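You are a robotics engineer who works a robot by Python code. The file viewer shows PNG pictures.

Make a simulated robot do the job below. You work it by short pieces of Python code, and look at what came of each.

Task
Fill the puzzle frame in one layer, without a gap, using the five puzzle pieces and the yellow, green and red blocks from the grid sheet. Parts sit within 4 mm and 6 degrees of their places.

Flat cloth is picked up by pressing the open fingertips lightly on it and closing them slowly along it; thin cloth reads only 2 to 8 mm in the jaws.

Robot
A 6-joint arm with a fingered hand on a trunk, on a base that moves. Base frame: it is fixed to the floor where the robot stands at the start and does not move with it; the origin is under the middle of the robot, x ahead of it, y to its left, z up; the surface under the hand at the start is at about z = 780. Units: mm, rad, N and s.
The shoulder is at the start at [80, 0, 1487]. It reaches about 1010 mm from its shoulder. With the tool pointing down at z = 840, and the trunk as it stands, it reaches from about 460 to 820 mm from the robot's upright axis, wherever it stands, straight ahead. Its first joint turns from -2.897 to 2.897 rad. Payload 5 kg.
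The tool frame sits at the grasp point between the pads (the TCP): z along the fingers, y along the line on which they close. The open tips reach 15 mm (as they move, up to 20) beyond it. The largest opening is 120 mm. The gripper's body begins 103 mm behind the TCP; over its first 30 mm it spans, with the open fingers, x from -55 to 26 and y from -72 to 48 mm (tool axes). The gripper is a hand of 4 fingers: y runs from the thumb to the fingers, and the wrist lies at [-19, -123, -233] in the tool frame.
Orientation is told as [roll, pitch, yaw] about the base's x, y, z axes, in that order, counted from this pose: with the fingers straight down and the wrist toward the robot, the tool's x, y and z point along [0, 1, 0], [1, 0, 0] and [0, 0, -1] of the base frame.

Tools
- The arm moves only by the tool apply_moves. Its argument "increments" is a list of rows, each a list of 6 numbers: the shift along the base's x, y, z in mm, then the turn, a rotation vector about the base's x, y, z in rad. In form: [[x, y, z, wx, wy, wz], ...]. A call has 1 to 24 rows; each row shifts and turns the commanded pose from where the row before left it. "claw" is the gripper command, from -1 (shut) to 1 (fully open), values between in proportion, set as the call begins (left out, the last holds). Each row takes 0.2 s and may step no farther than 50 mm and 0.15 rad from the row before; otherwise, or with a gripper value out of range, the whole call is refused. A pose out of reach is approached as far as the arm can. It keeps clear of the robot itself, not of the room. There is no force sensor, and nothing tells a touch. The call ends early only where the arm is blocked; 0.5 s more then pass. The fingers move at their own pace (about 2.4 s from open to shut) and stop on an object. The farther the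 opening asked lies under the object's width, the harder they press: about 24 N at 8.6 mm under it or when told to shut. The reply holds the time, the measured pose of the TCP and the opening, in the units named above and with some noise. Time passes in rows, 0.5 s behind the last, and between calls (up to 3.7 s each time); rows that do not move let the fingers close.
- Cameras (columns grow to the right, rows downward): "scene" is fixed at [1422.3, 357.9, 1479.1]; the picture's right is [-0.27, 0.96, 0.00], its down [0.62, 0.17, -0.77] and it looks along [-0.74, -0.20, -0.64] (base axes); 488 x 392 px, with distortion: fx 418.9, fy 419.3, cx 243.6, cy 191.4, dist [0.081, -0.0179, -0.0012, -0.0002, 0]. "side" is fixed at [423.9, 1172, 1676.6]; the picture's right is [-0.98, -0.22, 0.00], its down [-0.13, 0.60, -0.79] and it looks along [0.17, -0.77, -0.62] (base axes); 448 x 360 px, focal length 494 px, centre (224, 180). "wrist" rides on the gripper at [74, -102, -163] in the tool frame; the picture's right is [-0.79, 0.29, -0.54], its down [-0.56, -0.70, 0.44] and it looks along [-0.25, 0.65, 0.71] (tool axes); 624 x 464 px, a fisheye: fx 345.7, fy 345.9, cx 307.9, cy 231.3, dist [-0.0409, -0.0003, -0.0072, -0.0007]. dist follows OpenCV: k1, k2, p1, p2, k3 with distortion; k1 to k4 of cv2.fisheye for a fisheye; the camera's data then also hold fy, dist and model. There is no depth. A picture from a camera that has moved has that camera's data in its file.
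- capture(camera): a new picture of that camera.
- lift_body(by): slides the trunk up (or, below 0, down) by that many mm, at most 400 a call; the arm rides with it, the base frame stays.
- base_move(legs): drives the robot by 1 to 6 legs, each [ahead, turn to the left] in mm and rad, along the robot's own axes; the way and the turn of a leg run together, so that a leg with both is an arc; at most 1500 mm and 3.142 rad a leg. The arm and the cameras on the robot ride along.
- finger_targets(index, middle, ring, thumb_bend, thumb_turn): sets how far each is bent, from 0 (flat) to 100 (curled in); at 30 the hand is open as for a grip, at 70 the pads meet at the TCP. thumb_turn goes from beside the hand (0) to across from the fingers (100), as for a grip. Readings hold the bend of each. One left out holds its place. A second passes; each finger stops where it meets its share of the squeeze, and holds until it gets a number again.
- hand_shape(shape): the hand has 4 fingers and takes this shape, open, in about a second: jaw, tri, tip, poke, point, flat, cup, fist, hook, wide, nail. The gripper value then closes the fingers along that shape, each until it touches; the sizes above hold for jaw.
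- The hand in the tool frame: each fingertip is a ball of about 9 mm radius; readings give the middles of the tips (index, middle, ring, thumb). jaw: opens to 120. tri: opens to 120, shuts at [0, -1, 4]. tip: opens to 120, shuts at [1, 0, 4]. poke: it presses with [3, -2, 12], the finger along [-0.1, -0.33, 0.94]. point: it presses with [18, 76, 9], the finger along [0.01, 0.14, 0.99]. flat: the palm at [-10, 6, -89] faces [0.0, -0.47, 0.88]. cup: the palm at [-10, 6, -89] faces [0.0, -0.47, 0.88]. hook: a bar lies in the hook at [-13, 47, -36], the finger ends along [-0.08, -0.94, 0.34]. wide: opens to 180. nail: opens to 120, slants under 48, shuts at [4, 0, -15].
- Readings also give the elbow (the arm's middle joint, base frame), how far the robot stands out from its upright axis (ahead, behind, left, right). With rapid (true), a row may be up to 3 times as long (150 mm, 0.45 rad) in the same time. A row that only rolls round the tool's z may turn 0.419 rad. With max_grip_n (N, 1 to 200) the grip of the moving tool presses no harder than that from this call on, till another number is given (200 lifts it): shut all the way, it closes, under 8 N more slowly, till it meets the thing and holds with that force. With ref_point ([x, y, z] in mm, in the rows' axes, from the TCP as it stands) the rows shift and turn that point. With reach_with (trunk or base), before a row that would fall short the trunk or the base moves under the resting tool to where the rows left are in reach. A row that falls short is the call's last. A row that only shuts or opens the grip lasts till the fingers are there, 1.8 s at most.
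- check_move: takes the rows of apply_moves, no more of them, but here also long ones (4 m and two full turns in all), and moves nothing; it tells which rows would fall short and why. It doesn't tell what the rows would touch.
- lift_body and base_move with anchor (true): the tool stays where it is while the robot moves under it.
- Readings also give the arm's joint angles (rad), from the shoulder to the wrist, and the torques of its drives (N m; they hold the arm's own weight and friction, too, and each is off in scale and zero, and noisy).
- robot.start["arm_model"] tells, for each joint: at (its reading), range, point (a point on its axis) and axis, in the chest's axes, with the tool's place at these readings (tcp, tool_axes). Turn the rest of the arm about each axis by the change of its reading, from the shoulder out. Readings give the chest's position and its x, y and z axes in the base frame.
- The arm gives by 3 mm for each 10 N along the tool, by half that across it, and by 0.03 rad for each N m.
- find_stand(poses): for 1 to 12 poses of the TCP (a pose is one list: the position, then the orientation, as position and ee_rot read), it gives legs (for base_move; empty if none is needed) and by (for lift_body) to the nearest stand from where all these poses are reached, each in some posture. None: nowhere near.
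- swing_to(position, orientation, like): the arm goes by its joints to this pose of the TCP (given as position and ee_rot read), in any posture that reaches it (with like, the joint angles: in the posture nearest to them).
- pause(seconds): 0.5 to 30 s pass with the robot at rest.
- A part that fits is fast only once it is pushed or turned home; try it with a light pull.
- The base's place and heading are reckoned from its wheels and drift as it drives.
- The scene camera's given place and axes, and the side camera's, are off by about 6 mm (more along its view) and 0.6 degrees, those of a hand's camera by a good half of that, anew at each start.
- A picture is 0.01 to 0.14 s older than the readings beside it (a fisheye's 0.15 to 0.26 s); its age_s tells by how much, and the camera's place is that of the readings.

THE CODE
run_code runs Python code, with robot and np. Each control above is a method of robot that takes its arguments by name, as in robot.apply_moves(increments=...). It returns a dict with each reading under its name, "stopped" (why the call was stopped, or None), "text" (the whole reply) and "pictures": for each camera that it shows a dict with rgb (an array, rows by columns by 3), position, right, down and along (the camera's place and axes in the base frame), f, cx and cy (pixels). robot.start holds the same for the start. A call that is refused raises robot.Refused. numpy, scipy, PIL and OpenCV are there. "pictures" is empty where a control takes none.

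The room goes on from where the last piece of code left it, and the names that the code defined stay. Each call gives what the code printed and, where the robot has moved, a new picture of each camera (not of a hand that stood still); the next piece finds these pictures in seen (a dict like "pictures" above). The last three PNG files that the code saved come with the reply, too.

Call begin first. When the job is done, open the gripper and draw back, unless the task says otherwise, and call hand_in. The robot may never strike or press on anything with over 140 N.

Request:
begin()

```text
The code runs in /workdir/runs/start0.
t: 0.0
position: [602.9, -242.6, 1053.0]
ee_rot: [-0.001, 0.0, 0.0]
width: 119.9
shape: jaw
bend: [30.0, 30.0, 30.0, 30.0, 97.0]
fingertips: [[8.6, 67.6, 4.4], [-14.0, 69.2, 5.1], [-35.6, 69.0, -0.1], [-0.1, -69.1, 2.2]]
joint angles: [0.579, 0.356, 0.0, 1.836, 0.335, -1.627, -0.463]
joint torques: [-0.36, 16.98, -0.38, 9.12, 0.57, 1.31, 0.09]
elbow: [230.3, -94.2, 1116.3]
trunk travel left (down, up): [-766.0, 74.0]
robot x, y, heading: [-0.0, 4.7, 0.003]
stands out: [694.0, 296.0, 338.0, 338.0]
chest position: [0.6, -0.1, 1487.2]
chest axes: [[1.0, 0.0, -0.0001], [0.0, 1.0, 0.0001], [0.0001, -0.0001, 1.0]]
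at 0 s; pictures: scene, wrist, side
```

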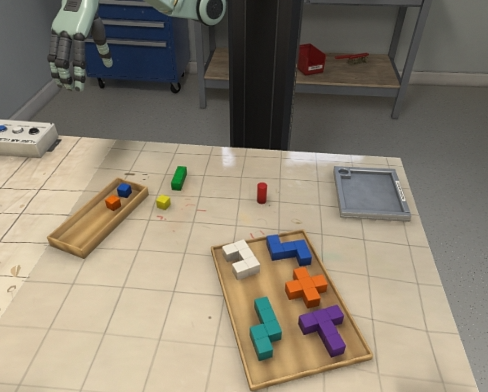

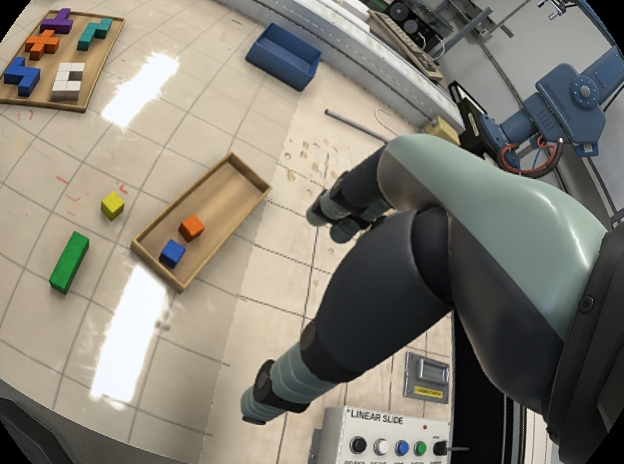

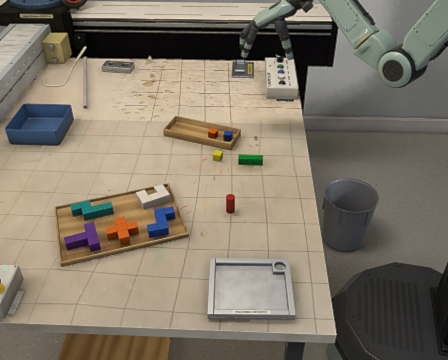

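```python
import cv2, numpy as np, json
from PIL import Image
S=robot.start
print(S.keys())
for k,v in S['pictures'].items():
    print(k,{a:b for a,b in v.items() if a!='rgb'})
print(S['arm_model'])
def save(img,name,scale=1,crop=None):
    if crop is not None:
        x0,y0,x1,y1=crop; img=img[y0:y1,x0:x1]
    im=cv2.resize(img,None,fx=scale,fy=scale,interpolation=cv2.INTER_CUBIC)
    Image.fromarray(im).save(name)
save(S['pictures']['scene']['rgb'],'a.png',4,(140,140,440,392))
save(S['pictures']['side']['rgb'],'b.png',4,(40,110,320,335))
save(S['pictures']['wrist']['rgb'],'c.png',3,(0,0,320,320))
```

```text
dict_keys(['stopped', 'text', 't', 'position', 'ee_rot', 'width', 'shape', 'bend', 'fingertips', 'joint angles', 'joint torques', 'elbow', 'trunk travel left (down, up)', 'robot x, y, heading', 'stands out', 'chest position', 'chest axes', 'pictures', 'arm_model'])
scene {'position': array([1422.3,  357.9, 1479.1]), 'right': array([-0.2663,  0.9639,  0.    ]), 'down': array([ 0.616 ,  0.1702, -0.7692]), 'along': array([-0.7414, -0.2048, -0.639 ]), 'f': 418.9, 'cx': 243.6, 'cy': 191.4, 'fy': 419.3, 'dist': array([ 0.081 , -0.0179, -0.0012, -0.0002,  0.    ]), 'model': 'radial', 'age_s': 0.044}
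wrist {'position': array([ 500.8, -166.5, 1215.1]), 'right': array([ 0.288 , -0.7895,  0.5419]), 'down': array([-0.7009, -0.5594, -0.4425]), 'along': array([ 0.6526, -0.2523, -0.7145]), 'f': 345.7, 'cx': 307.9, 'cy': 231.3, 'fy': 345.9, 'dist': array([-0.0409, -0.0003, -0.0072, -0.0007]), 'model': 'fisheye', 'age_s': 0.226}
side {'position': array([ 423.9, 1172. , 1676.6]), 'right': array([-0.9765, -0.2153,  0.    ]), 'down': array([-0.1332,  0.6039, -0.7858]), 'along': array([ 0.1692, -0.7674, -0.6185]), 'f': 494.5, 'cx': 224.0, 'cy': 180.0, 'age_s': 0.025}
{'at': [0.57875, 0.35657, 0.0, 1.83539, 0.3358, -1.62612, -0.46164], 'range': [[-2.86234, 2.86234], [-1.15192, 2.16421], [0.0, 0.0], [0.03491, 2.56563], [-2.86234, 2.86234], [-2.00713, 2.00713], [-3.00197, 3.00197]], 'point': [[79.9, 0.1, 105.1], [79.9, 0.1, 0.1], [115.6, -23.2, -114.4], [229.3, -97.5, -367.9], [322.2, -158.2, -336.0], [479.5, -261.0, -201.5], [521.6, -261.0, -257.4]], 'axis': [[0.0001, -0.0001, -1.0], [-0.547, -0.8371, 0.0], [0.0, 0.0, 0.0], [-0.547, -0.8371, 0.0], [0.6806, -0.4448, 0.5822], [-0.3559, -0.8953, -0.2679], [0.6018, -0.0003, -0.7987]], 'slides': [False, False, False, False, False, False, False], 'tcp': [602.4, -241.6, -434.5], 'tool_axes': [[0.0002, 1.0, -0.0002], [1.0, -0.0002, 0.0], [0.0, -0.0002, -1.0]]}
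at 0 s; pictures: a.png, b.png, c.png
```

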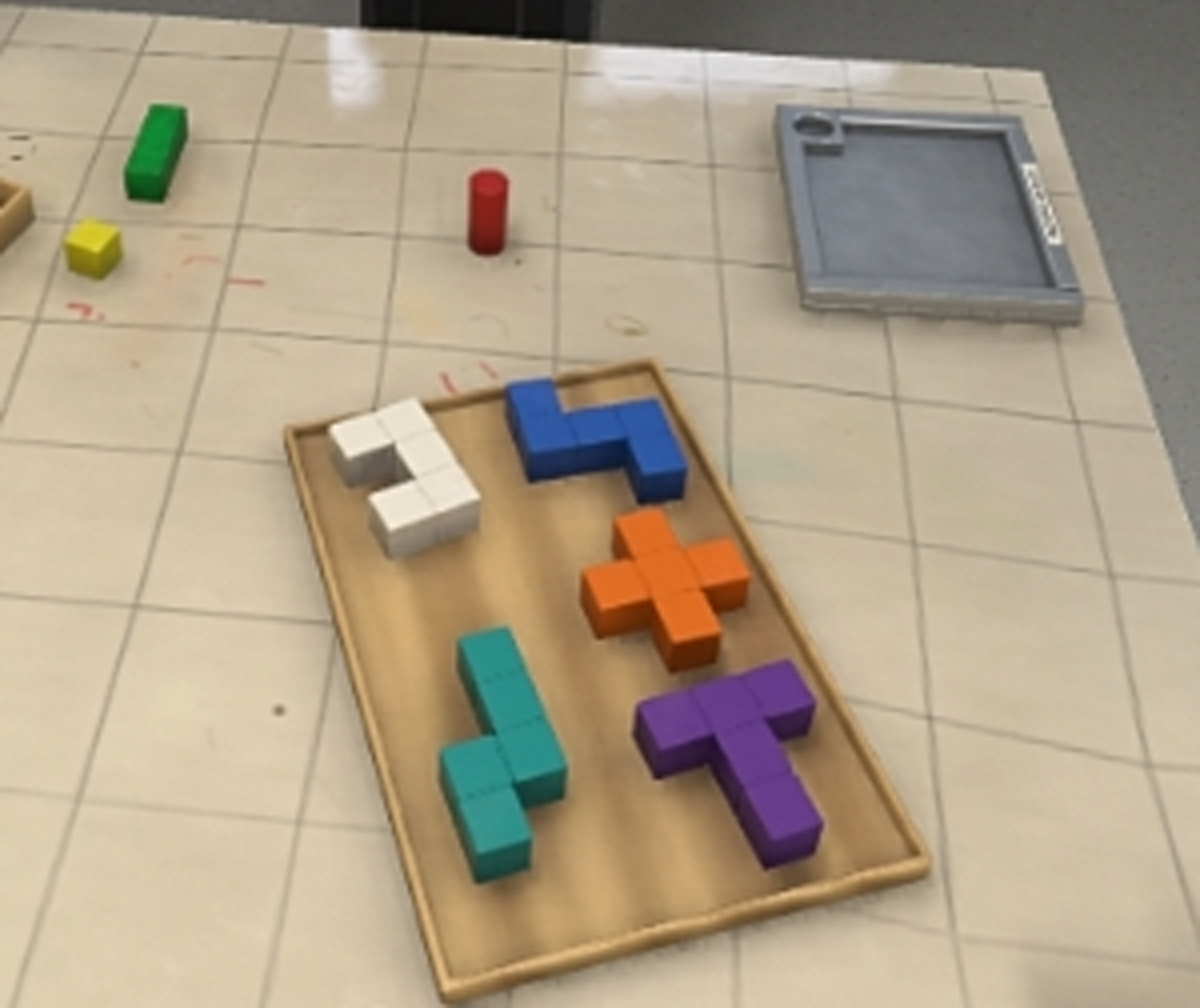

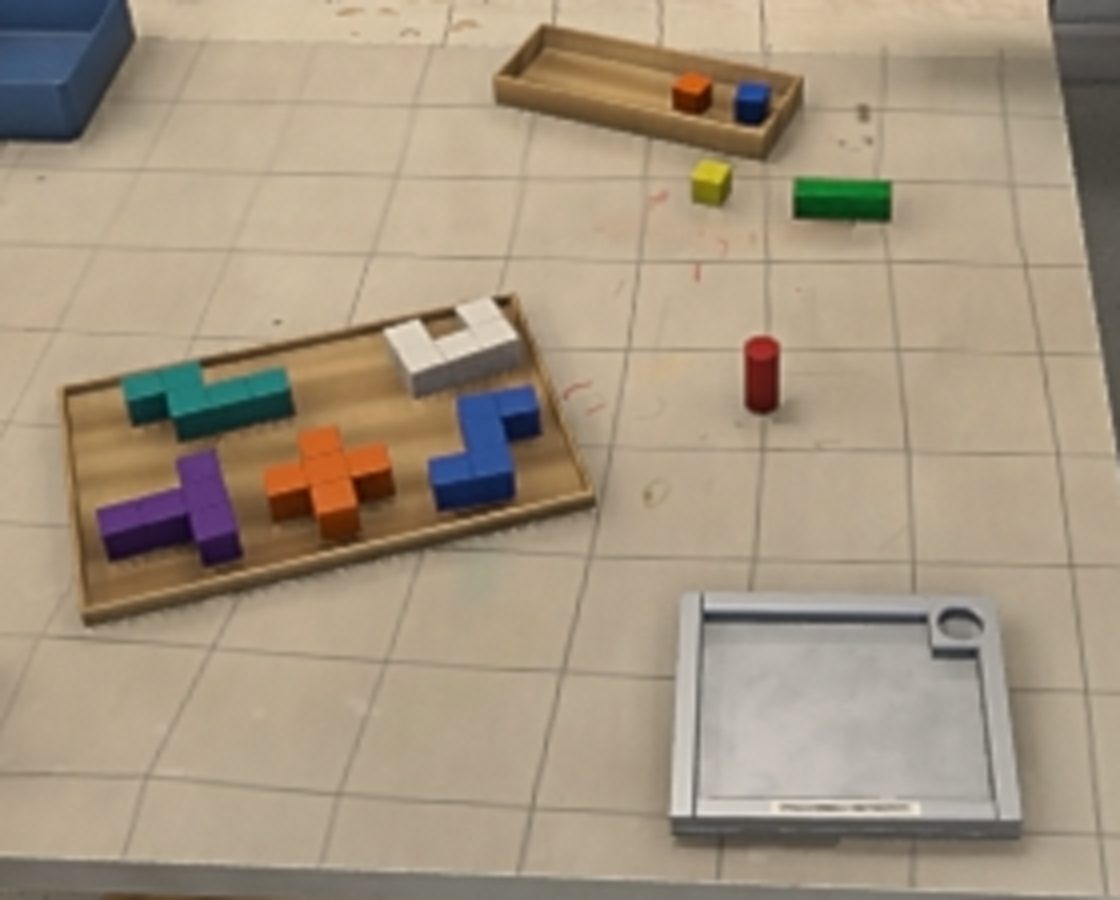

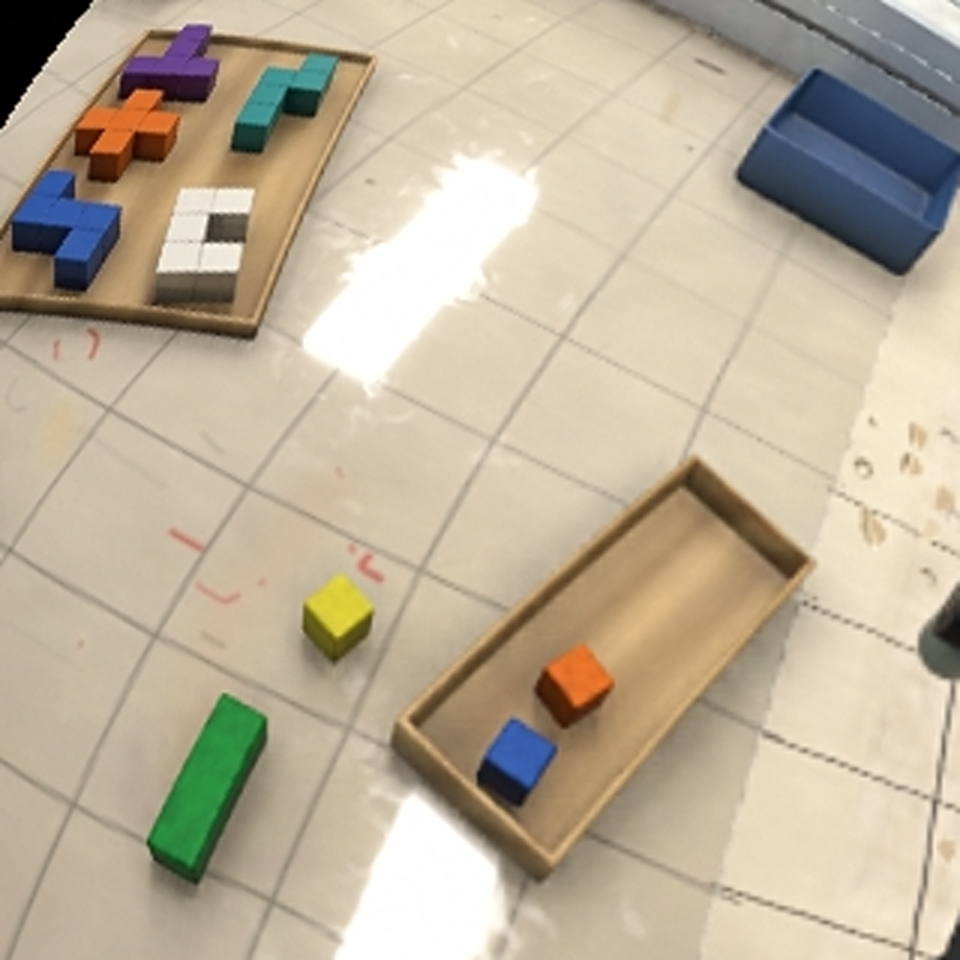

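```python
from scipy.spatial.transform import Rotation as Rot
from scipy.optimize import least_squares
def camR(c): return np.array([c['right'],c['down'],c['along']],float)
def proj(c,P):
    P=np.asarray(P,float); sh=P.shape[:-1]; P=P.reshape(-1,3)
    q=(P-c['position'])@camR(c).T
    fx=c['f']; fy=c.get('fy',fx); m=c.get('model')
    if m=='fisheye':
        r=np.hypot(q[:,0],q[:,1]); th=np.arctan2(r,q[:,2]); k=c['dist']
        td=th*(1+k[0]*th**2+k[1]*th**4+k[2]*th**6+k[3]*th**8)
        s=td/np.maximum(r,1e-9); x=q[:,0]*s; y=q[:,1]*s
        bad=th>1.35; x[bad]=1e3
    else:
        x=q[:,0]/q[:,2]; y=q[:,1]/q[:,2]
        if m=='radial':
            k1,k2,p1,p2,k3=c['dist']; r2=x*x+y*y; g=1+k1*r2+k2*r2**2+k3*r2**3
            x,y=x*g+2*p1*x*y+p2*(r2+2*x*x), y*g+p1*(r2+2*y*y)+2*p2*x*y
    return np.stack([fx*x+c['cx'],fy*y+c['cy']],-1).reshape(sh+(2,))
def ray(c,uv):
    uv=np.asarray(uv,float).reshape(-1,2)
    fx=c['f']; fy=c.get('fy',fx); m=c.get('model')
    K=np.array([[fx,0,c['cx']],[0,fy,c['cy']],[0,0,1]])
    if m=='fisheye':
        x=(uv[:,0]-c['cx'])/fx; y=(uv[:,1]-c['cy'])/fy; td=np.hypot(x,y); th=td.copy(); k=c['dist']
        for _ in range(30): th=td/(1+k[0]*th**2+k[1]*th**4+k[2]*th**6+k[3]*th**8)
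        s=np.sin(th)/np.maximum(td,1e-9); d=np.stack([x*s,y*s,np.cos(th)],-1)
    else:
        if m=='radial': n=cv2.undistortPoints(uv.reshape(-1,1,2),K,np.array(c['dist'])).reshape(-1,2)
        else: n=(uv-[c['cx'],c['cy']])/[fx,fy]
        d=np.c_[n,np.ones(len(n))]; d/=np.linalg.norm(d,axis=1)[:,None]
    return d@camR(c)
def hit(c,uv,z):
    d=ray(c,uv); t=(z-c['position'][2])/d[:,2]; return c['position']+d*t[:,None]
def tri(obs):
    A=np.zeros((3,3)); b=np.zeros(3)
    for c,uv in obs:
        d=ray(c,uv)[0]; M=np.eye(3)-np.outer(d,d); A+=M; b+=M@c['position']
    P=np.linalg.solve(A,b); return P,[np.round(proj(c,P)-uv,1) for c,uv in obs]
def ortho(c,z,xr,yr,s=2,grid=50,name=None):
    # picture up = +x, picture left = +y
    xs=np.arange(xr[1],xr[0],-1/s); ys=np.arange(yr[1],yr[0],-1/s)
    X,Y=np.meshgrid(xs,ys,indexing='ij'); uv=proj(c,np.stack([X,Y,np.full_like(X,z)],-1)).astype(np.float32)
    im=cv2.remap(c['rgb'],uv[...,0],uv[...,1],cv2.INTER_CUBIC).copy()
    if grid:
        for x in range(int(np.ceil(xr[0]/grid))*grid,int(xr[1])+1,grid):
            r=int(round((xr[1]-x)*s)); cv2.line(im,(0,r),(12,r),(255,0,255),1); cv2.putText(im,str(x),(14,r+4),0,0.4,(255,0,255),1)
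            for y in range(int(np.ceil(yr[0]/grid))*grid,int(yr[1])+1,grid):
                cc=int(round((yr[1]-y)*s)); cv2.drawMarker(im,(cc,r),(255,0,255),cv2.MARKER_CROSS,5,1)
        for y in range(int(np.ceil(yr[0]/grid))*grid,int(yr[1])+1,grid):
            cc=int(round((yr[1]-y)*s)); cv2.putText(im,str(y),(cc-10,12),0,0.4,(255,0,255),1)
    if name: Image.fromarray(im).save(name)
    return im
P0=S['pictures']
sc=lambda u,v:np.array([140+(u+.5)/4-.5,140+(v+.5)/4-.5]); sd=lambda u,v:np.array([40+(u+.5)/4-.5,110+(v+.5)/4-.5])
for n,a,b in [('redtop',(489,181),(762,349)),('yel',(93,235),(712,172)),('hole',(815,126),(960,620)),('tray1',(654,362),(594,497)),('tray2',(926,860),(85,613)),('tray3',(445,992),(62,388)),('tray4',(286,430),(514,296)),('Xc',(665,575),(328,467)),('fr',(778,106),(997,595)),('fr',(1022,117),(1020,820)),('fr',(1082,296),(672,816)),('fr',(802,288),(682,592))]:
    print(n,tri([(P0['scene'],sc(*a)),(P0['side'],sd(*b))]))
ortho(P0['scene'],805,(400,1150),(-150,600),1.4,name='a.png');ortho(P0['side'],805,(400,1150),(-150,600),1.4,name='b.png');
```

```text
redtop (array([625.52242115, 184.40926004, 824.94986357]), [array([-0.2, -0.4]), array([-0.2,  0.4])])
yel (array([712.6812164 , -46.20821049, 798.86757585]), [array([-0., -0.]), array([-0.,  0.])])
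hole (array([468.71391567, 372.28420978, 795.22805432]), [array([-1. , -1.5]), array([-1.2,  1.7])])
tray1 (array([711.05454891, 304.42317177, 782.72126186]), [array([-0.7, -1. ]), array([-0.7,  0.8])])
tray2 (array([983.81291146, 466.44826833, 783.29401863]), [array([-1.4, -1.6]), array([-1.1,  0.9])])
tray3 (array([1096.11858563,  278.68995269,  781.19101976]), [array([-0.9, -1.4]), array([-0.7,  0.6])])
tray4 (array([822.36739738, 116.45117268, 783.88356359]), [array([-0.2, -0.2]), array([-0.1,  0.2])])
Xc (array([877.91972829, 334.51935543, 802.69129487]), [array([-1. , -1.3]), array([-0.9,  0.9])])
fr (array([449.62782244, 345.90997751, 793.34238435]), [array([-0.9, -1.5]), array([-1.1,  1.7])])
fr (array([419.44373418, 505.3378019 , 793.4321164 ]), [array([-1.2, -1.5]), array([-1.4,  2. ])])
fr (array([600.58623664, 540.5761409 , 794.75453385]), [array([-0.7, -0.7]), array([-0.7,  0.8])])
fr (array([634.30718563, 380.86689108, 792.44159156]), [array([-0.7, -1. ]), array([-0.7,  0.9])])
at 0 s; pictures: a.png, b.png
```

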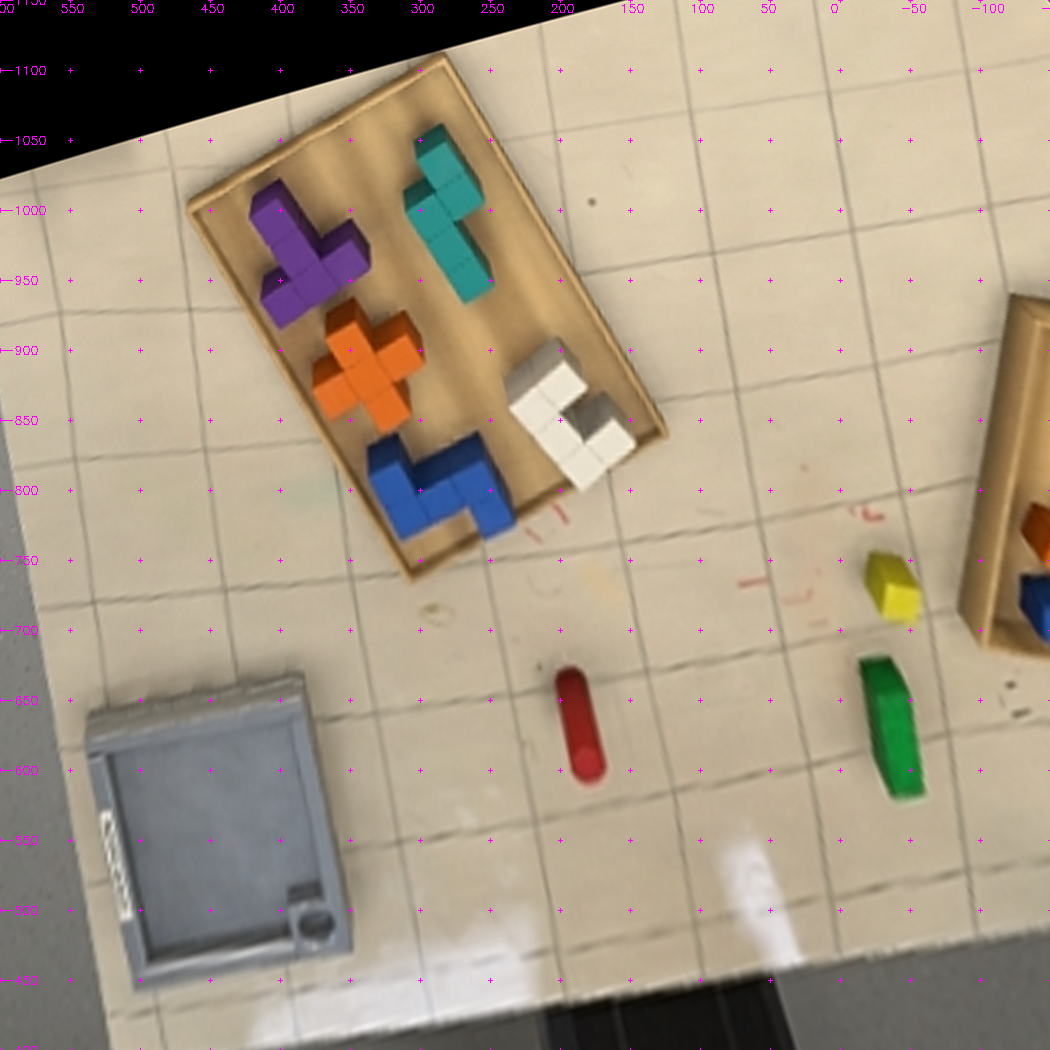

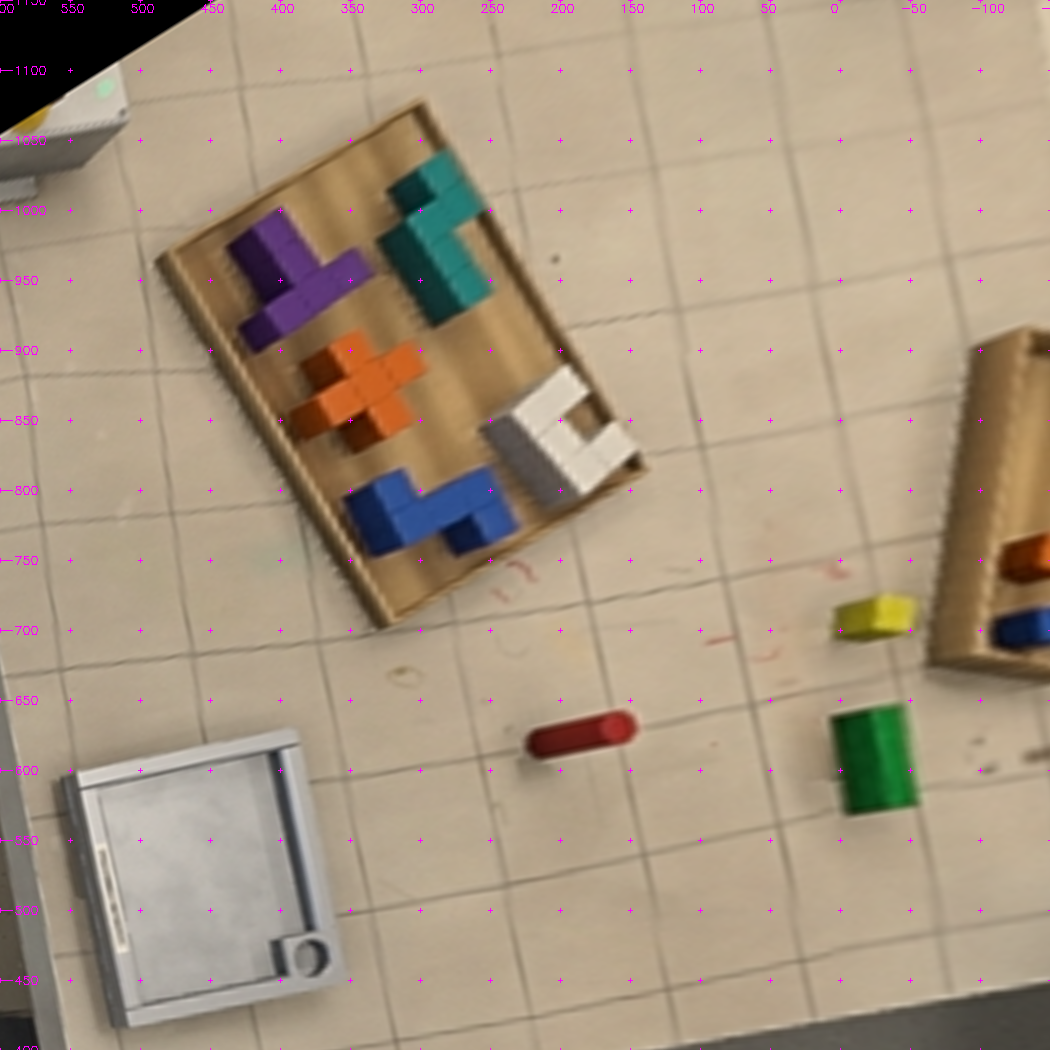

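```python
shapes={'Z':["X..","XXX","..X"],'N':[".X","XX","X.","X."],'U':["X.X","XXX"],'X':[".X.","XXX",".X."],'T':["XXX",".X.",".X."],'G':["XXX"],'Y':["X"]}
def cells(s): return [(r,c) for r,l in enumerate(s) for c,ch in enumerate(l) if ch=='X']
def norm(cs):
    cs=sorted(cs); r0,c0=cs[0]; return tuple((r-r0,c-c0) for r,c in cs)
def oris(s,flip):
    out={}
    for f in ([0,1] if flip else [0]):
        cs=cells(s)
        if f: cs=[(r,-c) for r,c in cs]
        for k in range(4):
            out.setdefault(norm(cs),(f,k)); cs=[(-c,r) for r,c in cs]
    return out
def solve(flip):
    O={k:oris(v,flip) for k,v in shapes.items()}; g=[['.']*5 for _ in range(6)]; g[5][4]='o'; sols=[]
    def rec(left,info):
        if not left: sols.append((["".join(r) for r in g],dict(info))); return
        r,c=next((r,c) for r in range(6) for c in range(5) if g[r][c]=='.')
        for k in left:
            for o,fk in O[k].items():
                if all(0<=r+a<6 and 0<=c+b<5 and g[r+a][c+b]=='.' for a,b in o):
                    for a,b in o: g[r+a][c+b]=k
                    rec([x for x in left if x!=k],info+[(k,fk)])
                    for a,b in o: g[r+a][c+b]='.'
    rec(list(shapes),[]); return sols
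for s,i in solve(True): print("\n".join(s),i,"\n")
```

```text
UUUZZ
UNUZG
NNZZG
NTYXG
NTXXX
TTTXo {'U': (0, 2), 'Z': (0, 1), 'N': (0, 0), 'G': (0, 1), 'T': (0, 2), 'Y': (0, 0), 'X': (0, 0)}
at 0 s; pictures: none, as the robot has not moved
```

```python
R0=np.array([[0,1,0],[1,0,0],[0,0,-1.]])
def Rt(rpy): return Rot.from_euler('xyz',rpy).as_matrix()@R0
def rpy_of(R): return Rot.from_matrix(R@R0.T).as_euler('xyz')
np.set_printoptions(precision=3,suppress=True,linewidth=150)
for i in range(4):
    r=robot.pause(seconds=0.5); print(r['position'],r['ee_rot'],r['robot x, y, heading'],r['chest position'],r['width'])
r=robot.capture(camera='wrist'); print(r['text']); print(r.keys())
d=np.radians
for poses in ([[990,280,800,0,0,d(30)],[950,385,800,0,0,d(30)],[468,372,830,0,0,d(11)],[525,445,800,0,0,d(11)]],
              [[990,280,800,0,0,d(-60)],[525,445,800,0,0,d(-79)]],
              [[990,280,800,0,0,d(120)],[525,445,800,0,0,d(101)]],
              [[990,280,800,0,0,d(30)]]):
    print(robot.find_stand(poses=poses)['text'])
```

```text
[602.9, -242.6, 1052.9] [-0.001, 0.0, 0.0] [-0.0, 4.7, 0.003] [0.6, -0.1, 1487.2] 119.9
[602.9, -242.6, 1053.0] [-0.001, 0.0, 0.0] [-0.0, 4.7, 0.003] [0.6, -0.1, 1487.2] 119.9
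[602.9, -242.6, 1053.0] [-0.001, 0.0, 0.0] [-0.0, 4.7, 0.003] [0.6, -0.1, 1487.2] 119.9
[602.9, -242.6, 1053.0] [-0.001, 0.0, 0.0] [-0.0, 4.7, 0.003] [0.6, -0.1, 1487.2] 119.9
taken
dict_keys(['stopped', 'text', 'taken', 'pictures'])
legs: [[0.0, 0.197], [382.4, 0.0], [0.0, -0.197]]
by: -100.0
legs: [[0.0, 1.004], [977.9, 0.0], [0.0, -1.004]]
by: -200.0
legs: [[0.0, -0.166], [456.2, 0.0], [0.0, 0.166]]
by: -200.0
legs: [[0.0, 0.244], [309.2, 0.0], [0.0, -0.244]]
by: -200.0
at 2 s; pictures: scene, wrist, side
```

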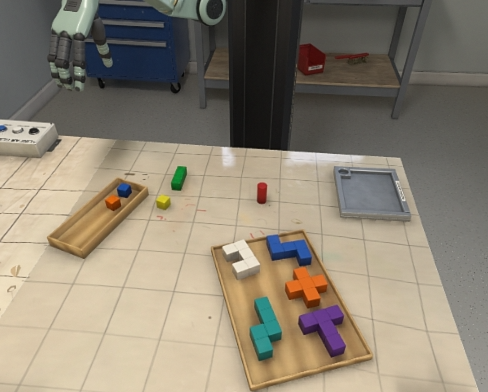

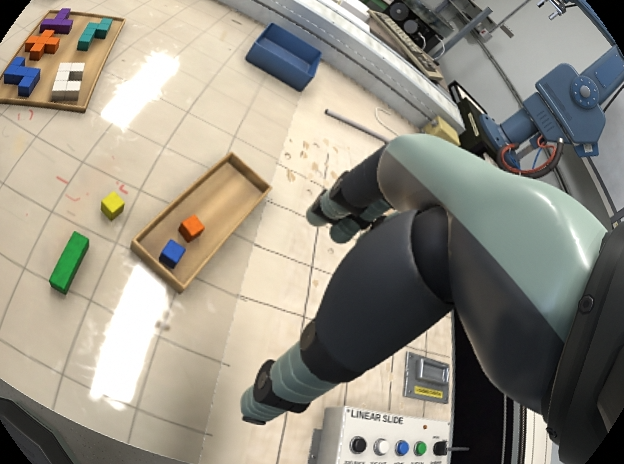

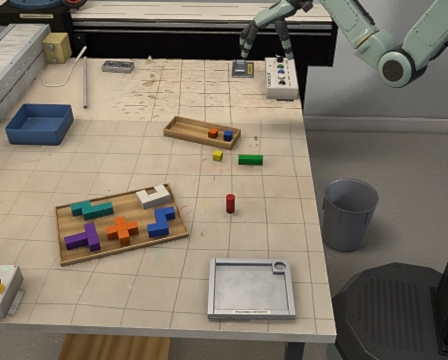

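```python
AM=S['arm_model']; q0=np.array(AM['at']); rng=np.array(AM['range']); pts=np.array(AM['point']); axs=np.array(AM['axis'])
T0=np.eye(4); T0[:3,:3]=np.array(AM['tool_axes']).T; T0[:3,3]=AM['tcp']
J=[0,1,3,4,5,6]
def rod(a,t):
    K=np.array([[0,-a[2],a[1]],[a[2],0,-a[0]],[-a[1],a[0],0]]); return np.eye(3)+np.sin(t)*K+(1-np.cos(t))*K@K
def fk(q,full=False):
    T=np.eye(4); ps=[]
    for j in J:
        ps.append(T[:3,:3]@pts[j]+T[:3,3])
        R=rod(axs[j]/np.linalg.norm(axs[j]),q[j]-q0[j]); A=np.eye(4); A[:3,:3]=R; A[:3,3]=pts[j]-R@pts[j]; T=T@A
    return (T@T0,ps) if full else T@T0
def ik(p,R,base=(0,0,0),zc=1487,qi=None):
    Rb=rod([0,0,1],base[2]); pc=Rb.T@(np.array(p)-[base[0],base[1],zc]); Rc=Rb.T@R
    qi=q0 if qi is None else np.array(qi)
    def f(x):
        q=q0.copy(); q[J]=x; T=fk(q); return np.r_[T[:3,3]-pc,300*Rot.from_matrix(T[:3,:3]@Rc.T).as_rotvec()]
    s=least_squares(f,np.clip(qi[J],rng[J,0]+.03,rng[J,1]-.03),bounds=(rng[J,0]+.02,rng[J,1]-.02),max_nfev=60); q=q0.copy(); q[J]=s.x
    return q,np.linalg.norm(s.fun)
print(fk(q0))
# reach table: distance ahead vs yaw, for trunk heights
for zc in (1487,1350,1250,1150):
    print('zc',zc)
    for yaw in (-120,-90,-60,-30,0,30,60,90,120):
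        ok=[]
        for x in range(350,1100,50):
            q,e=ik([x,0,800],Rt([0,0,d(yaw)]),zc=zc,qi=[0,0.3,0,1.5,0,-1.5,0])
            if e<1: ok.append(x)
        print(yaw,ok)
```

```text
[[   0.     1.     0.   602.4]
 [   1.    -0.    -0.  -241.6]
 [  -0.     0.    -1.  -434.5]
 [   0.     0.     0.     1. ]]
zc 1487
-120 [450, 500, 550, 600]
-90 [350, 400, 450, 500, 550, 600, 650]
-60 [350, 400, 450, 500, 550, 600, 650, 700, 750]
-30 [350, 400, 450, 500, 550, 600, 650, 700, 750]
0 [350, 400, 450, 500, 550, 600, 650, 700, 750, 800]
30 [350, 400, 450, 500, 550, 600, 650, 700, 750]
60 [350, 400, 450, 500, 550, 600, 650, 700]
90 [350, 400, 450, 500, 550, 600]
120 [400, 450, 500, 550]
zc 1350
-120 [700]
-90 [550, 600, 650, 700, 750]
-60 [350, 400, 450, 500, 550, 600, 650, 700, 750, 800]
-30 [350, 400, 450, 500, 550, 600, 650, 700, 750, 800, 850]
0 [350, 400, 450, 500, 550, 600, 650, 700, 750, 800, 850]
30 [350, 400, 450, 500, 550, 600, 650, 700, 750, 800, 850]
60 [350, 400, 450, 500, 550, 600, 650, 700, 750]
90 [550, 600, 650, 700]
120 [650]
zc 1250
-120 []
-90 [700, 750, 800]
-60 [500, 550, 600, 650, 700, 750, 800, 850]
-30 [400, 450, 500, 550, 600, 650, 700, 750, 800, 850, 900]
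0 [450, 500, 550, 600, 650, 700, 750, 800, 850, 900]
30 [400, 450, 500, 550, 600, 650, 700, 750, 800, 850]
60 [500, 550, 600, 650, 700, 750, 800]
90 [650, 700, 750]
120 [700]
zc 1150
-120 []
-90 [800]
-60 [700, 750, 800, 850]
-30 [600, 650, 700, 750, 800, 850, 900]
0 [550, 600, 650, 700, 750, 800, 850, 900]
30 [600, 650, 700, 750, 800, 850, 900]
60 [650, 700, 750, 800, 850]
90 [750]
120 []
at 2 s; pictures: none, as the robot has not moved
```

```python
st={}
def upd(r):
    st['r']=r; st['p']=np.array(r['position'],float); st['R']=Rt(r['ee_rot']); return r
upd(robot.pause(seconds=0.5))
st['cp']=st['p'].copy(); st['cR']=st['R'].copy()
def rows_to(p,R,step=40,astep=0.12,p0=None,Rs=None):
    p0=st['cp'] if p0 is None else p0; Rs=st['cR'] if Rs is None else Rs
    dp=np.array(p,float)-p0; w=Rot.from_matrix(R@Rs.T).as_rotvec()
    n=int(max(1,np.ceil(np.linalg.norm(dp)/step),np.ceil(np.linalg.norm(w)/astep)))
    return [list(map(float,np.r_[dp/n,w/n]))]*n
def brief(r): 
    print('pos',r['position'],'rot',r['ee_rot'],'w',r['width'],'q',r['joint angles'],'zc',r['chest position'][2],'stop',r['stopped'])
def goto(p,rpy=None,step=40,astep=0.12,settle=1,quiet=False,**kw):
    R=st['cR'] if rpy is None else (Rt(rpy) if np.ndim(rpy)==1 else rpy)
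    rows=rows_to(p,R,step,astep)+[[0.]*6]*settle
    for i in range(0,len(rows),24):
        r=upd(robot.apply_moves(increments=rows[i:i+24],**kw))
        if r['stopped']:
            print('STOPPED',r['text']); st['cp']=st['p'].copy(); st['cR']=st['R'].copy(); raise RuntimeError('stopped')
    st['cp']=np.array(p,float); st['cR']=R
    e=np.linalg.norm(st['p']-st['cp'])
    if e>6: print('FAR OFF',e,r['text'])
    if not quiet: brief(r)
    return r
def chk(p,rpy):
    R=Rt(rpy); return robot.check_move(increments=rows_to(p,R,150,0.4))['text']
shots=[]
def shot(tag=''):
    r=upd(robot.pause(seconds=0.5)); c=robot.capture(camera='wrist')['pictures']['wrist']; c=dict(c); c['tp']=st['p'].copy(); c['tR']=st['R'].copy(); c['tag']=tag; c['rd']=r; shots.append(c); return c
print(chk([520,250,1000],[0,0,d(20)]))
r=goto([520,250,1000],[0,0,d(20)]); print(r['text'])
```

```text
every row is in reach
fingertips at the last pose, as now bent (base frame): [[581.0, 282.0, 996.0], [589.0, 262.0, 995.0], [597.0, 241.0, 1000.0], [455.0, 227.0, 998.0]]
pos [518.9, 251.2, 999.9] rot [-0.002, 0.001, 0.351] w 119.7 q [-0.529, 0.082, 0.0, 2.049, -0.11, -1.491, 0.15] zc 1487.7 stop None
t: 5.8
position: [518.9, 251.2, 999.9]
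ee_rot: [-0.002, 0.001, 0.351]
width: 119.7
shape: jaw
bend: [30.0, 30.0, 30.0, 30.0, 97.0]
fingertips: [[8.6, 67.6, 4.4], [-14.0, 69.2, 5.1], [-35.6, 69.0, -0.1], [-0.1, -69.1, 2.2]]
joint angles: [-0.529, 0.082, 0.0, 2.049, -0.11, -1.491, 0.15]
joint torques: [-0.4, 11.28, 0.06, 10.09, -0.05, 1.71, 0.14]
elbow: [141.7, 35.1, 1088.4]
joints allow a turn about the tool's z of: [1.222, -1.571]
trunk travel left (down, up): [-766.0, 74.0]
robot x, y, heading: [-0.0, 4.7, 0.003]
stands out: [613.0, 296.0, 338.0, 338.0]
chest position: [0.8, -1.4, 1487.7]
chest axes: [[1.0, 0.0, -0.0001], [0.0, 1.0, 0.0005], [0.0001, -0.0005, 1.0]]
at 6 s; pictures: scene, wrist, side
```

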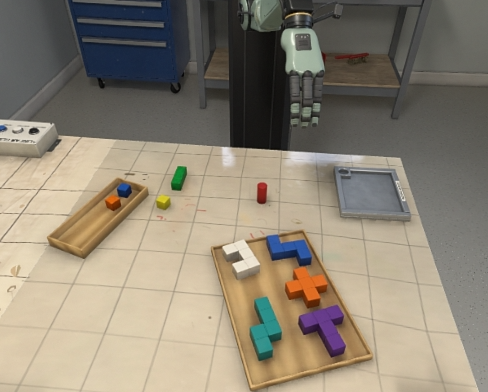

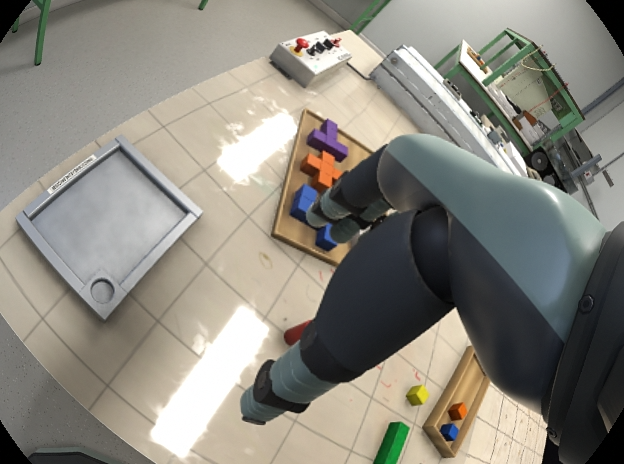

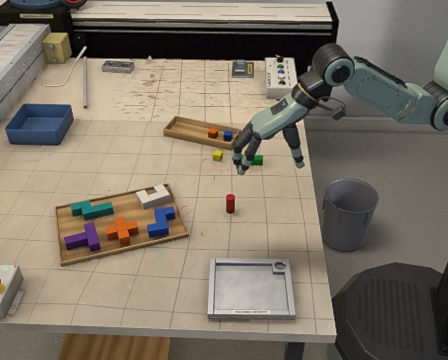

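```python
shot('fr0')
print(hit(P0['side'],[[333,300],[350,275],[400,265],[345,340]],300), hit(P0['side'],[[295,345],[295,358]],700),hit(P0['side'],[[295,358]],500))
print(chk([370,120,950],[0,0,d(10)]))
goto([370,120,950],[0,0,d(10)]); c=shot('floor'); save(c['rgb'],'a.png',2)
```

```text
[[ 290.579   35.067  300.   ]
 [ 235.685  -91.496  300.   ]
 [  56.269 -180.216  300.   ]
 [ 245.917  186.68   300.   ]] [[406.767 510.203 700.   ]
 [403.366 542.572 700.   ]] [[399.161 413.67  500.   ]]
would fall short: row 2 (row 2: the arm would meet the robot's body; short by 61.0 mm and 0.052 rad; no clear posture reaches the last pose from here; it does with the base -100.0 mm ahead and 0.0 to the left; it does with the tool turned by [-0.052, 0.262, 0.0] rad about the base axes; with reach_with the robot looks for a place from which the rows are in reach)
fingertips at the last pose, as now bent (base frame): [[435.0, 141.0, 945.0], [440.0, 119.0, 944.0], [443.0, 98.0, 949.0], [301.0, 109.0, 947.0]]
FAR OFF 60.43690925254204 t: 7.8
position: [413.3, 159.7, 964.2]
ee_rot: [0.004, 0.002, 0.231]
width: 119.7
shape: jaw
bend: [30.0, 30.0, 30.0, 30.0, 97.0]
fingertips: [[8.6, 67.6, 4.4], [-14.0, 69.2, 5.1], [-35.6, 69.0, -0.1], [-0.1, -69.1, 2.2]]
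joint angles: [-0.473, -0.283, 0.0, 2.3, -0.145, -1.389, 0.225]
joint torques: [-0.11, 4.4, 0.2, 9.67, -0.13, 1.44, -0.07]
elbow: [11.5, -33.0, 1085.9]
out of reach, approached as far as the arm can: row 5 (row 5: the arm would meet the robot's body; short by 28.0 mm and 0.017 rad)
joints allow a turn about the tool's z of: [1.047, -1.571]
trunk travel left (down, up): [-766.0, 74.0]
robot x, y, heading: [-0.0, 4.7, 0.003]
stands out: [509.0, 296.0, 338.0, 338.0]
chest position: [1.0, -0.1, 1487.6]
chest axes: [[1.0, 0.0, 0.0001], [0.0, 1.0, 0.0], [-0.0001, 0.0, 1.0]]
pos [413.3, 159.7, 964.2] rot [0.004, 0.002, 0.231] w 119.7 q [-0.473, -0.283, 0.0, 2.3, -0.145, -1.389, 0.225] zc 1487.6 stop None
at 8 s; pictures: scene, wrist, side, a.png
```

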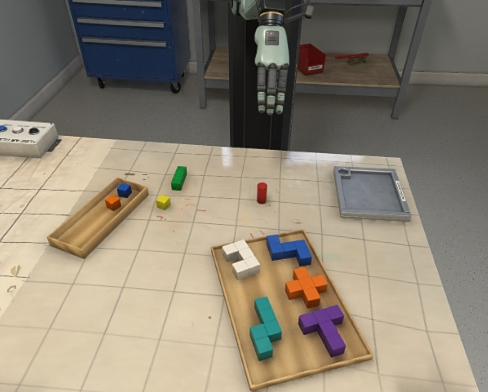

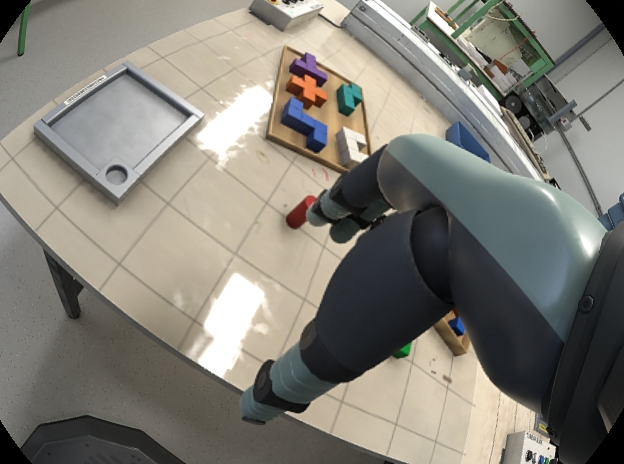

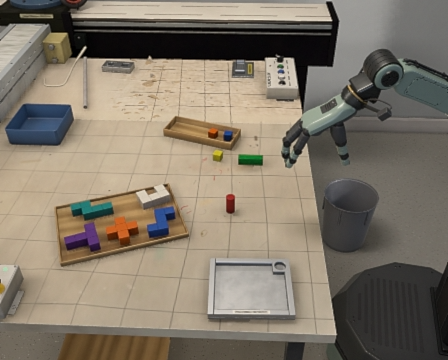

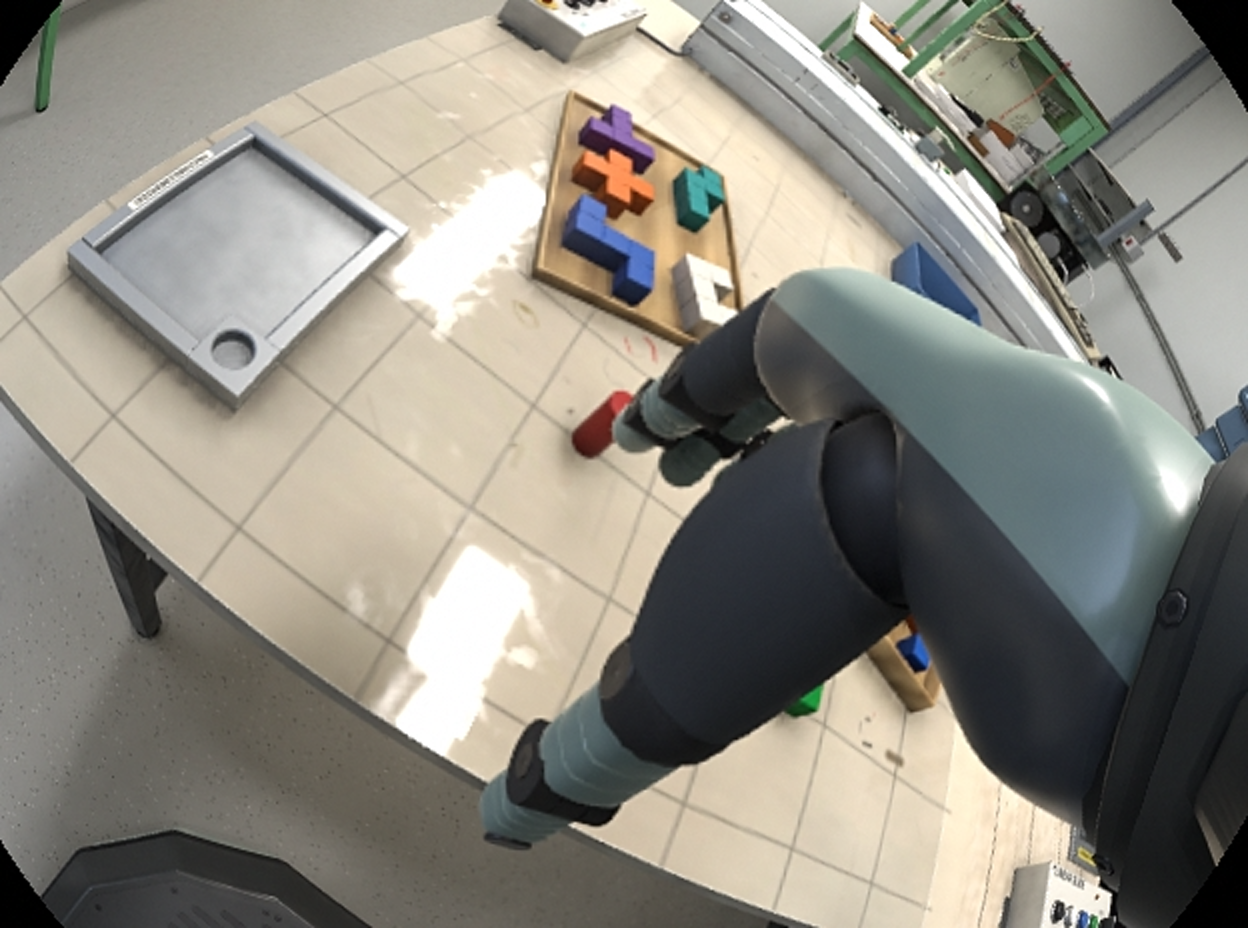

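```python
upd(robot.pause(seconds=0.5)); st['cp']=st['p'].copy(); st['cR']=st['R'].copy()
_goto=goto
def goto(p,rpy=None,check=True,**kw):
    R=st['cR'] if rpy is None else (Rt(rpy) if np.ndim(rpy)==1 else rpy)
    if check:
        t=robot.check_move(increments=rows_to(p,R,60,0.2))['text']
        if not t.startswith('every row'): print(t); raise RuntimeError('not in reach')
    return _goto(p,R,**kw)
print(hit(shots[-1],[[73,318],[85,415],[140,430],[35,430]],0),hit(shots[-1],[[85,415],[140,430],[35,430]],280))
goto([520,250,980],[0,0,d(20)])
for bx in (130,170):
  for n,p,y in [('sock',(468,372,830),11),('sock',(468,372,830),50),('T',(470,455,800),11),('X',(500,395,800),11),('X',(500,395,800),101),('Z',(570,410,800),101),('U',(585,470,800),11),('U',(585,470,800),101),('green',(610,-35,800),11),('green',(610,-35,800),101),('green',(610,-35,800),-79)]:
    t=chk([p[0]-bx,p[1],p[2]],[0,0,d(y)]).split('\n')[0]; print(bx,n,y,t[:150])
  for n,p,y in [('T',(945,385,800),31),('N',(985,280,800),30),('U',(845,185,800),125),('U',(845,185,800),35),('X',(878,335,800),30),('Z',(790,285,800),30)]:
    print(bx,n,y,[(zc,round(ik([p[0]-bx,p[1],p[2]],Rt([0,0,d(y)]),zc=zc,qi=[0,0.3,0,1.5,0,-1.5,0])[1],1)) for zc in (1450,1400,1350,1300,1250)])
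```

```text
[[400.711 454.317   0.   ]
 [196.658 221.988   0.   ]
 [289.973  66.091   0.   ]
 [ 13.275 307.464   0.   ]] [[222.03  218.737 280.   ]
 [292.165 101.565 280.   ]
 [ 84.2   282.981 280.   ]]
pos [517.9, 248.0, 980.7] rot [-0.006, -0.003, 0.347] w 119.8 q [-0.524, 0.059, 0.0, 2.014, -0.112, -1.433, 0.154] zc 1487.6 stop None
130 sock 11 every row is in reach
130 sock 50 every row is in reach
130 T 11 every row is in reach
130 X 11 every row is in reach
130 X 101 every row is in reach
130 Z 101 every row is in reach
130 U 11 every row is in reach
130 U 101 every row is in reach
130 green 11 every row is in reach
130 green 101 every row is in reach
130 green -79 every row is in reach
130 T 31 [(1450, np.float64(65.3)), (1400, np.float64(42.3)), (1350, np.float64(22.3)), (1300, np.float64(5.5)), (1250, np.float64(0.0))]
130 N 30 [(1450, np.float64(64.0)), (1400, np.float64(41.2)), (1350, np.float64(21.3)), (1300, np.float64(4.6)), (1250, np.float64(0.0))]
130 U 125 [(1450, np.float64(67.0)), (1400, np.float64(48.6)), (1350, np.float64(32.3)), (1300, np.float64(18.2)), (1250, np.float64(6.3))]
130 U 35 [(1450, np.float64(0.0)), (1400, np.float64(0.0)), (1350, np.float64(0.0)), (1300, np.float64(0.0)), (1250, np.float64(0.0))]
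130 X 30 [(1450, np.float64(1.4)), (1400, np.float64(0.0)), (1350, np.float64(0.0)), (1300, np.float64(0.0)), (1250, np.float64(0.0))]
130 Z 30 [(1450, np.float64(0.0)), (1400, np.float64(0.0)), (1350, np.float64(0.0)), (1300, np.float64(0.0)), (1250, np.float64(0.0))]
170 sock 11 every row is in reach
170 sock 50 every row is in reach
170 T 11 every row is in reach
170 X 11 every row is in reach
170 X 101 every row is in reach
170 Z 101 every row is in reach
170 U 11 every row is in reach
170 U 101 every row is in reach
170 green 11 would fall short: row 3 (row 3: the arm would meet the robot's body; short by 66.0 mm and 0.035 rad; the last pose is in reach with the trunk moved by
170 green 101 every row is in reach
170 green -79 every row is in reach
170 T 31 [(1450, np.float64(37.2)), (1400, np.float64(13.9)), (1350, np.float64(0.0)), (1300, np.float64(0.0)), (1250, np.float64(0.0))]
170 N 30 [(1450, np.float64(34.3)), (1400, np.float64(11.1)), (1350, np.float64(0.0)), (1300, np.float64(0.0)), (1250, np.float64(0.0))]
170 U 125 [(1450, np.float64(40.9)), (1400, np.float64(21.9)), (1350, np.float64(5.0)), (1300, np.float64(0.0)), (1250, np.float64(0.0))]
170 U 35 [(1450, np.float64(0.0)), (1400, np.float64(0.0)), (1350, np.float64(0.0)), (1300, np.float64(0.0)), (1250, np.float64(0.0))]
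170 X 30 [(1450, np.float64(0.0)), (1400, np.float64(0.0)), (1350, np.float64(0.0)), (1300, np.float64(0.0)), (1250, np.float64(0.0))]
170 Z 30 [(1450, np.float64(0.0)), (1400, np.float64(0.0)), (1350, np.float64(0.0)), (1300, np.float64(0.0)), (1250, np.float64(0.0))]
at 10 s; pictures: scene, wrist, side
```

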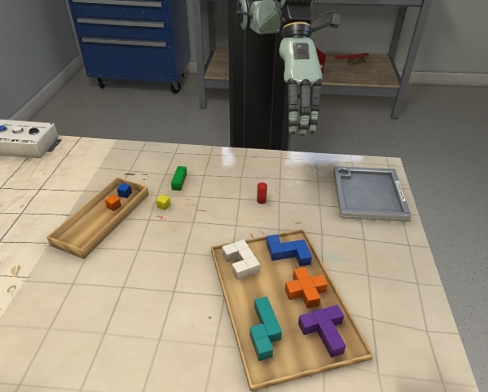

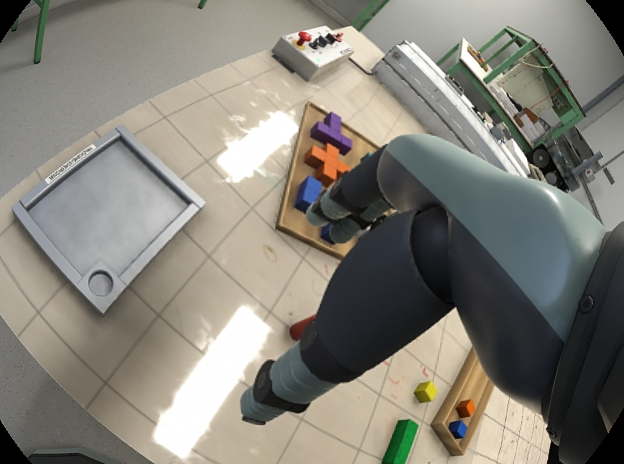

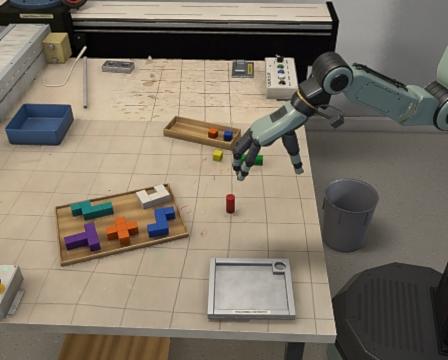

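```python
def resync():
    upd(robot.pause(seconds=0.5)); st['cp']=st['p'].copy(); st['cR']=st['R'].copy()
r=robot.base_move(legs=[[165,0]]); print(r['text']); resync()
```

```text
t: 12.3
position: [682.7, 247.9, 978.8]
ee_rot: [-0.004, -0.003, 0.345]
width: 119.8
shape: jaw
bend: [30.0, 30.0, 30.0, 30.0, 97.0]
fingertips: [[8.6, 67.6, 4.4], [-14.0, 69.2, 5.1], [-35.6, 69.0, -0.1], [0.1, -69.9, 1.7]]
joint angles: [-0.524, 0.059, 0.0, 2.014, -0.112, -1.431, 0.154]
joint torques: [0.24, 11.41, -0.28, 9.76, -0.06, 1.42, 0.06]
elbow: [294.2, 29.0, 1081.2]
trunk travel left (down, up): [-766.0, 74.0]
robot x, y, heading: [163.9, -3.1, 0.003]
stands out: [615.0, 296.0, 338.0, 338.0]
chest position: [164.1, -1.2, 1487.2]
chest axes: [[1.0, -0.0005, -0.0015], [0.0005, 1.0, -0.0001], [0.0015, 0.0001, 1.0]]
at 13 s; pictures: scene, wrist, side
```

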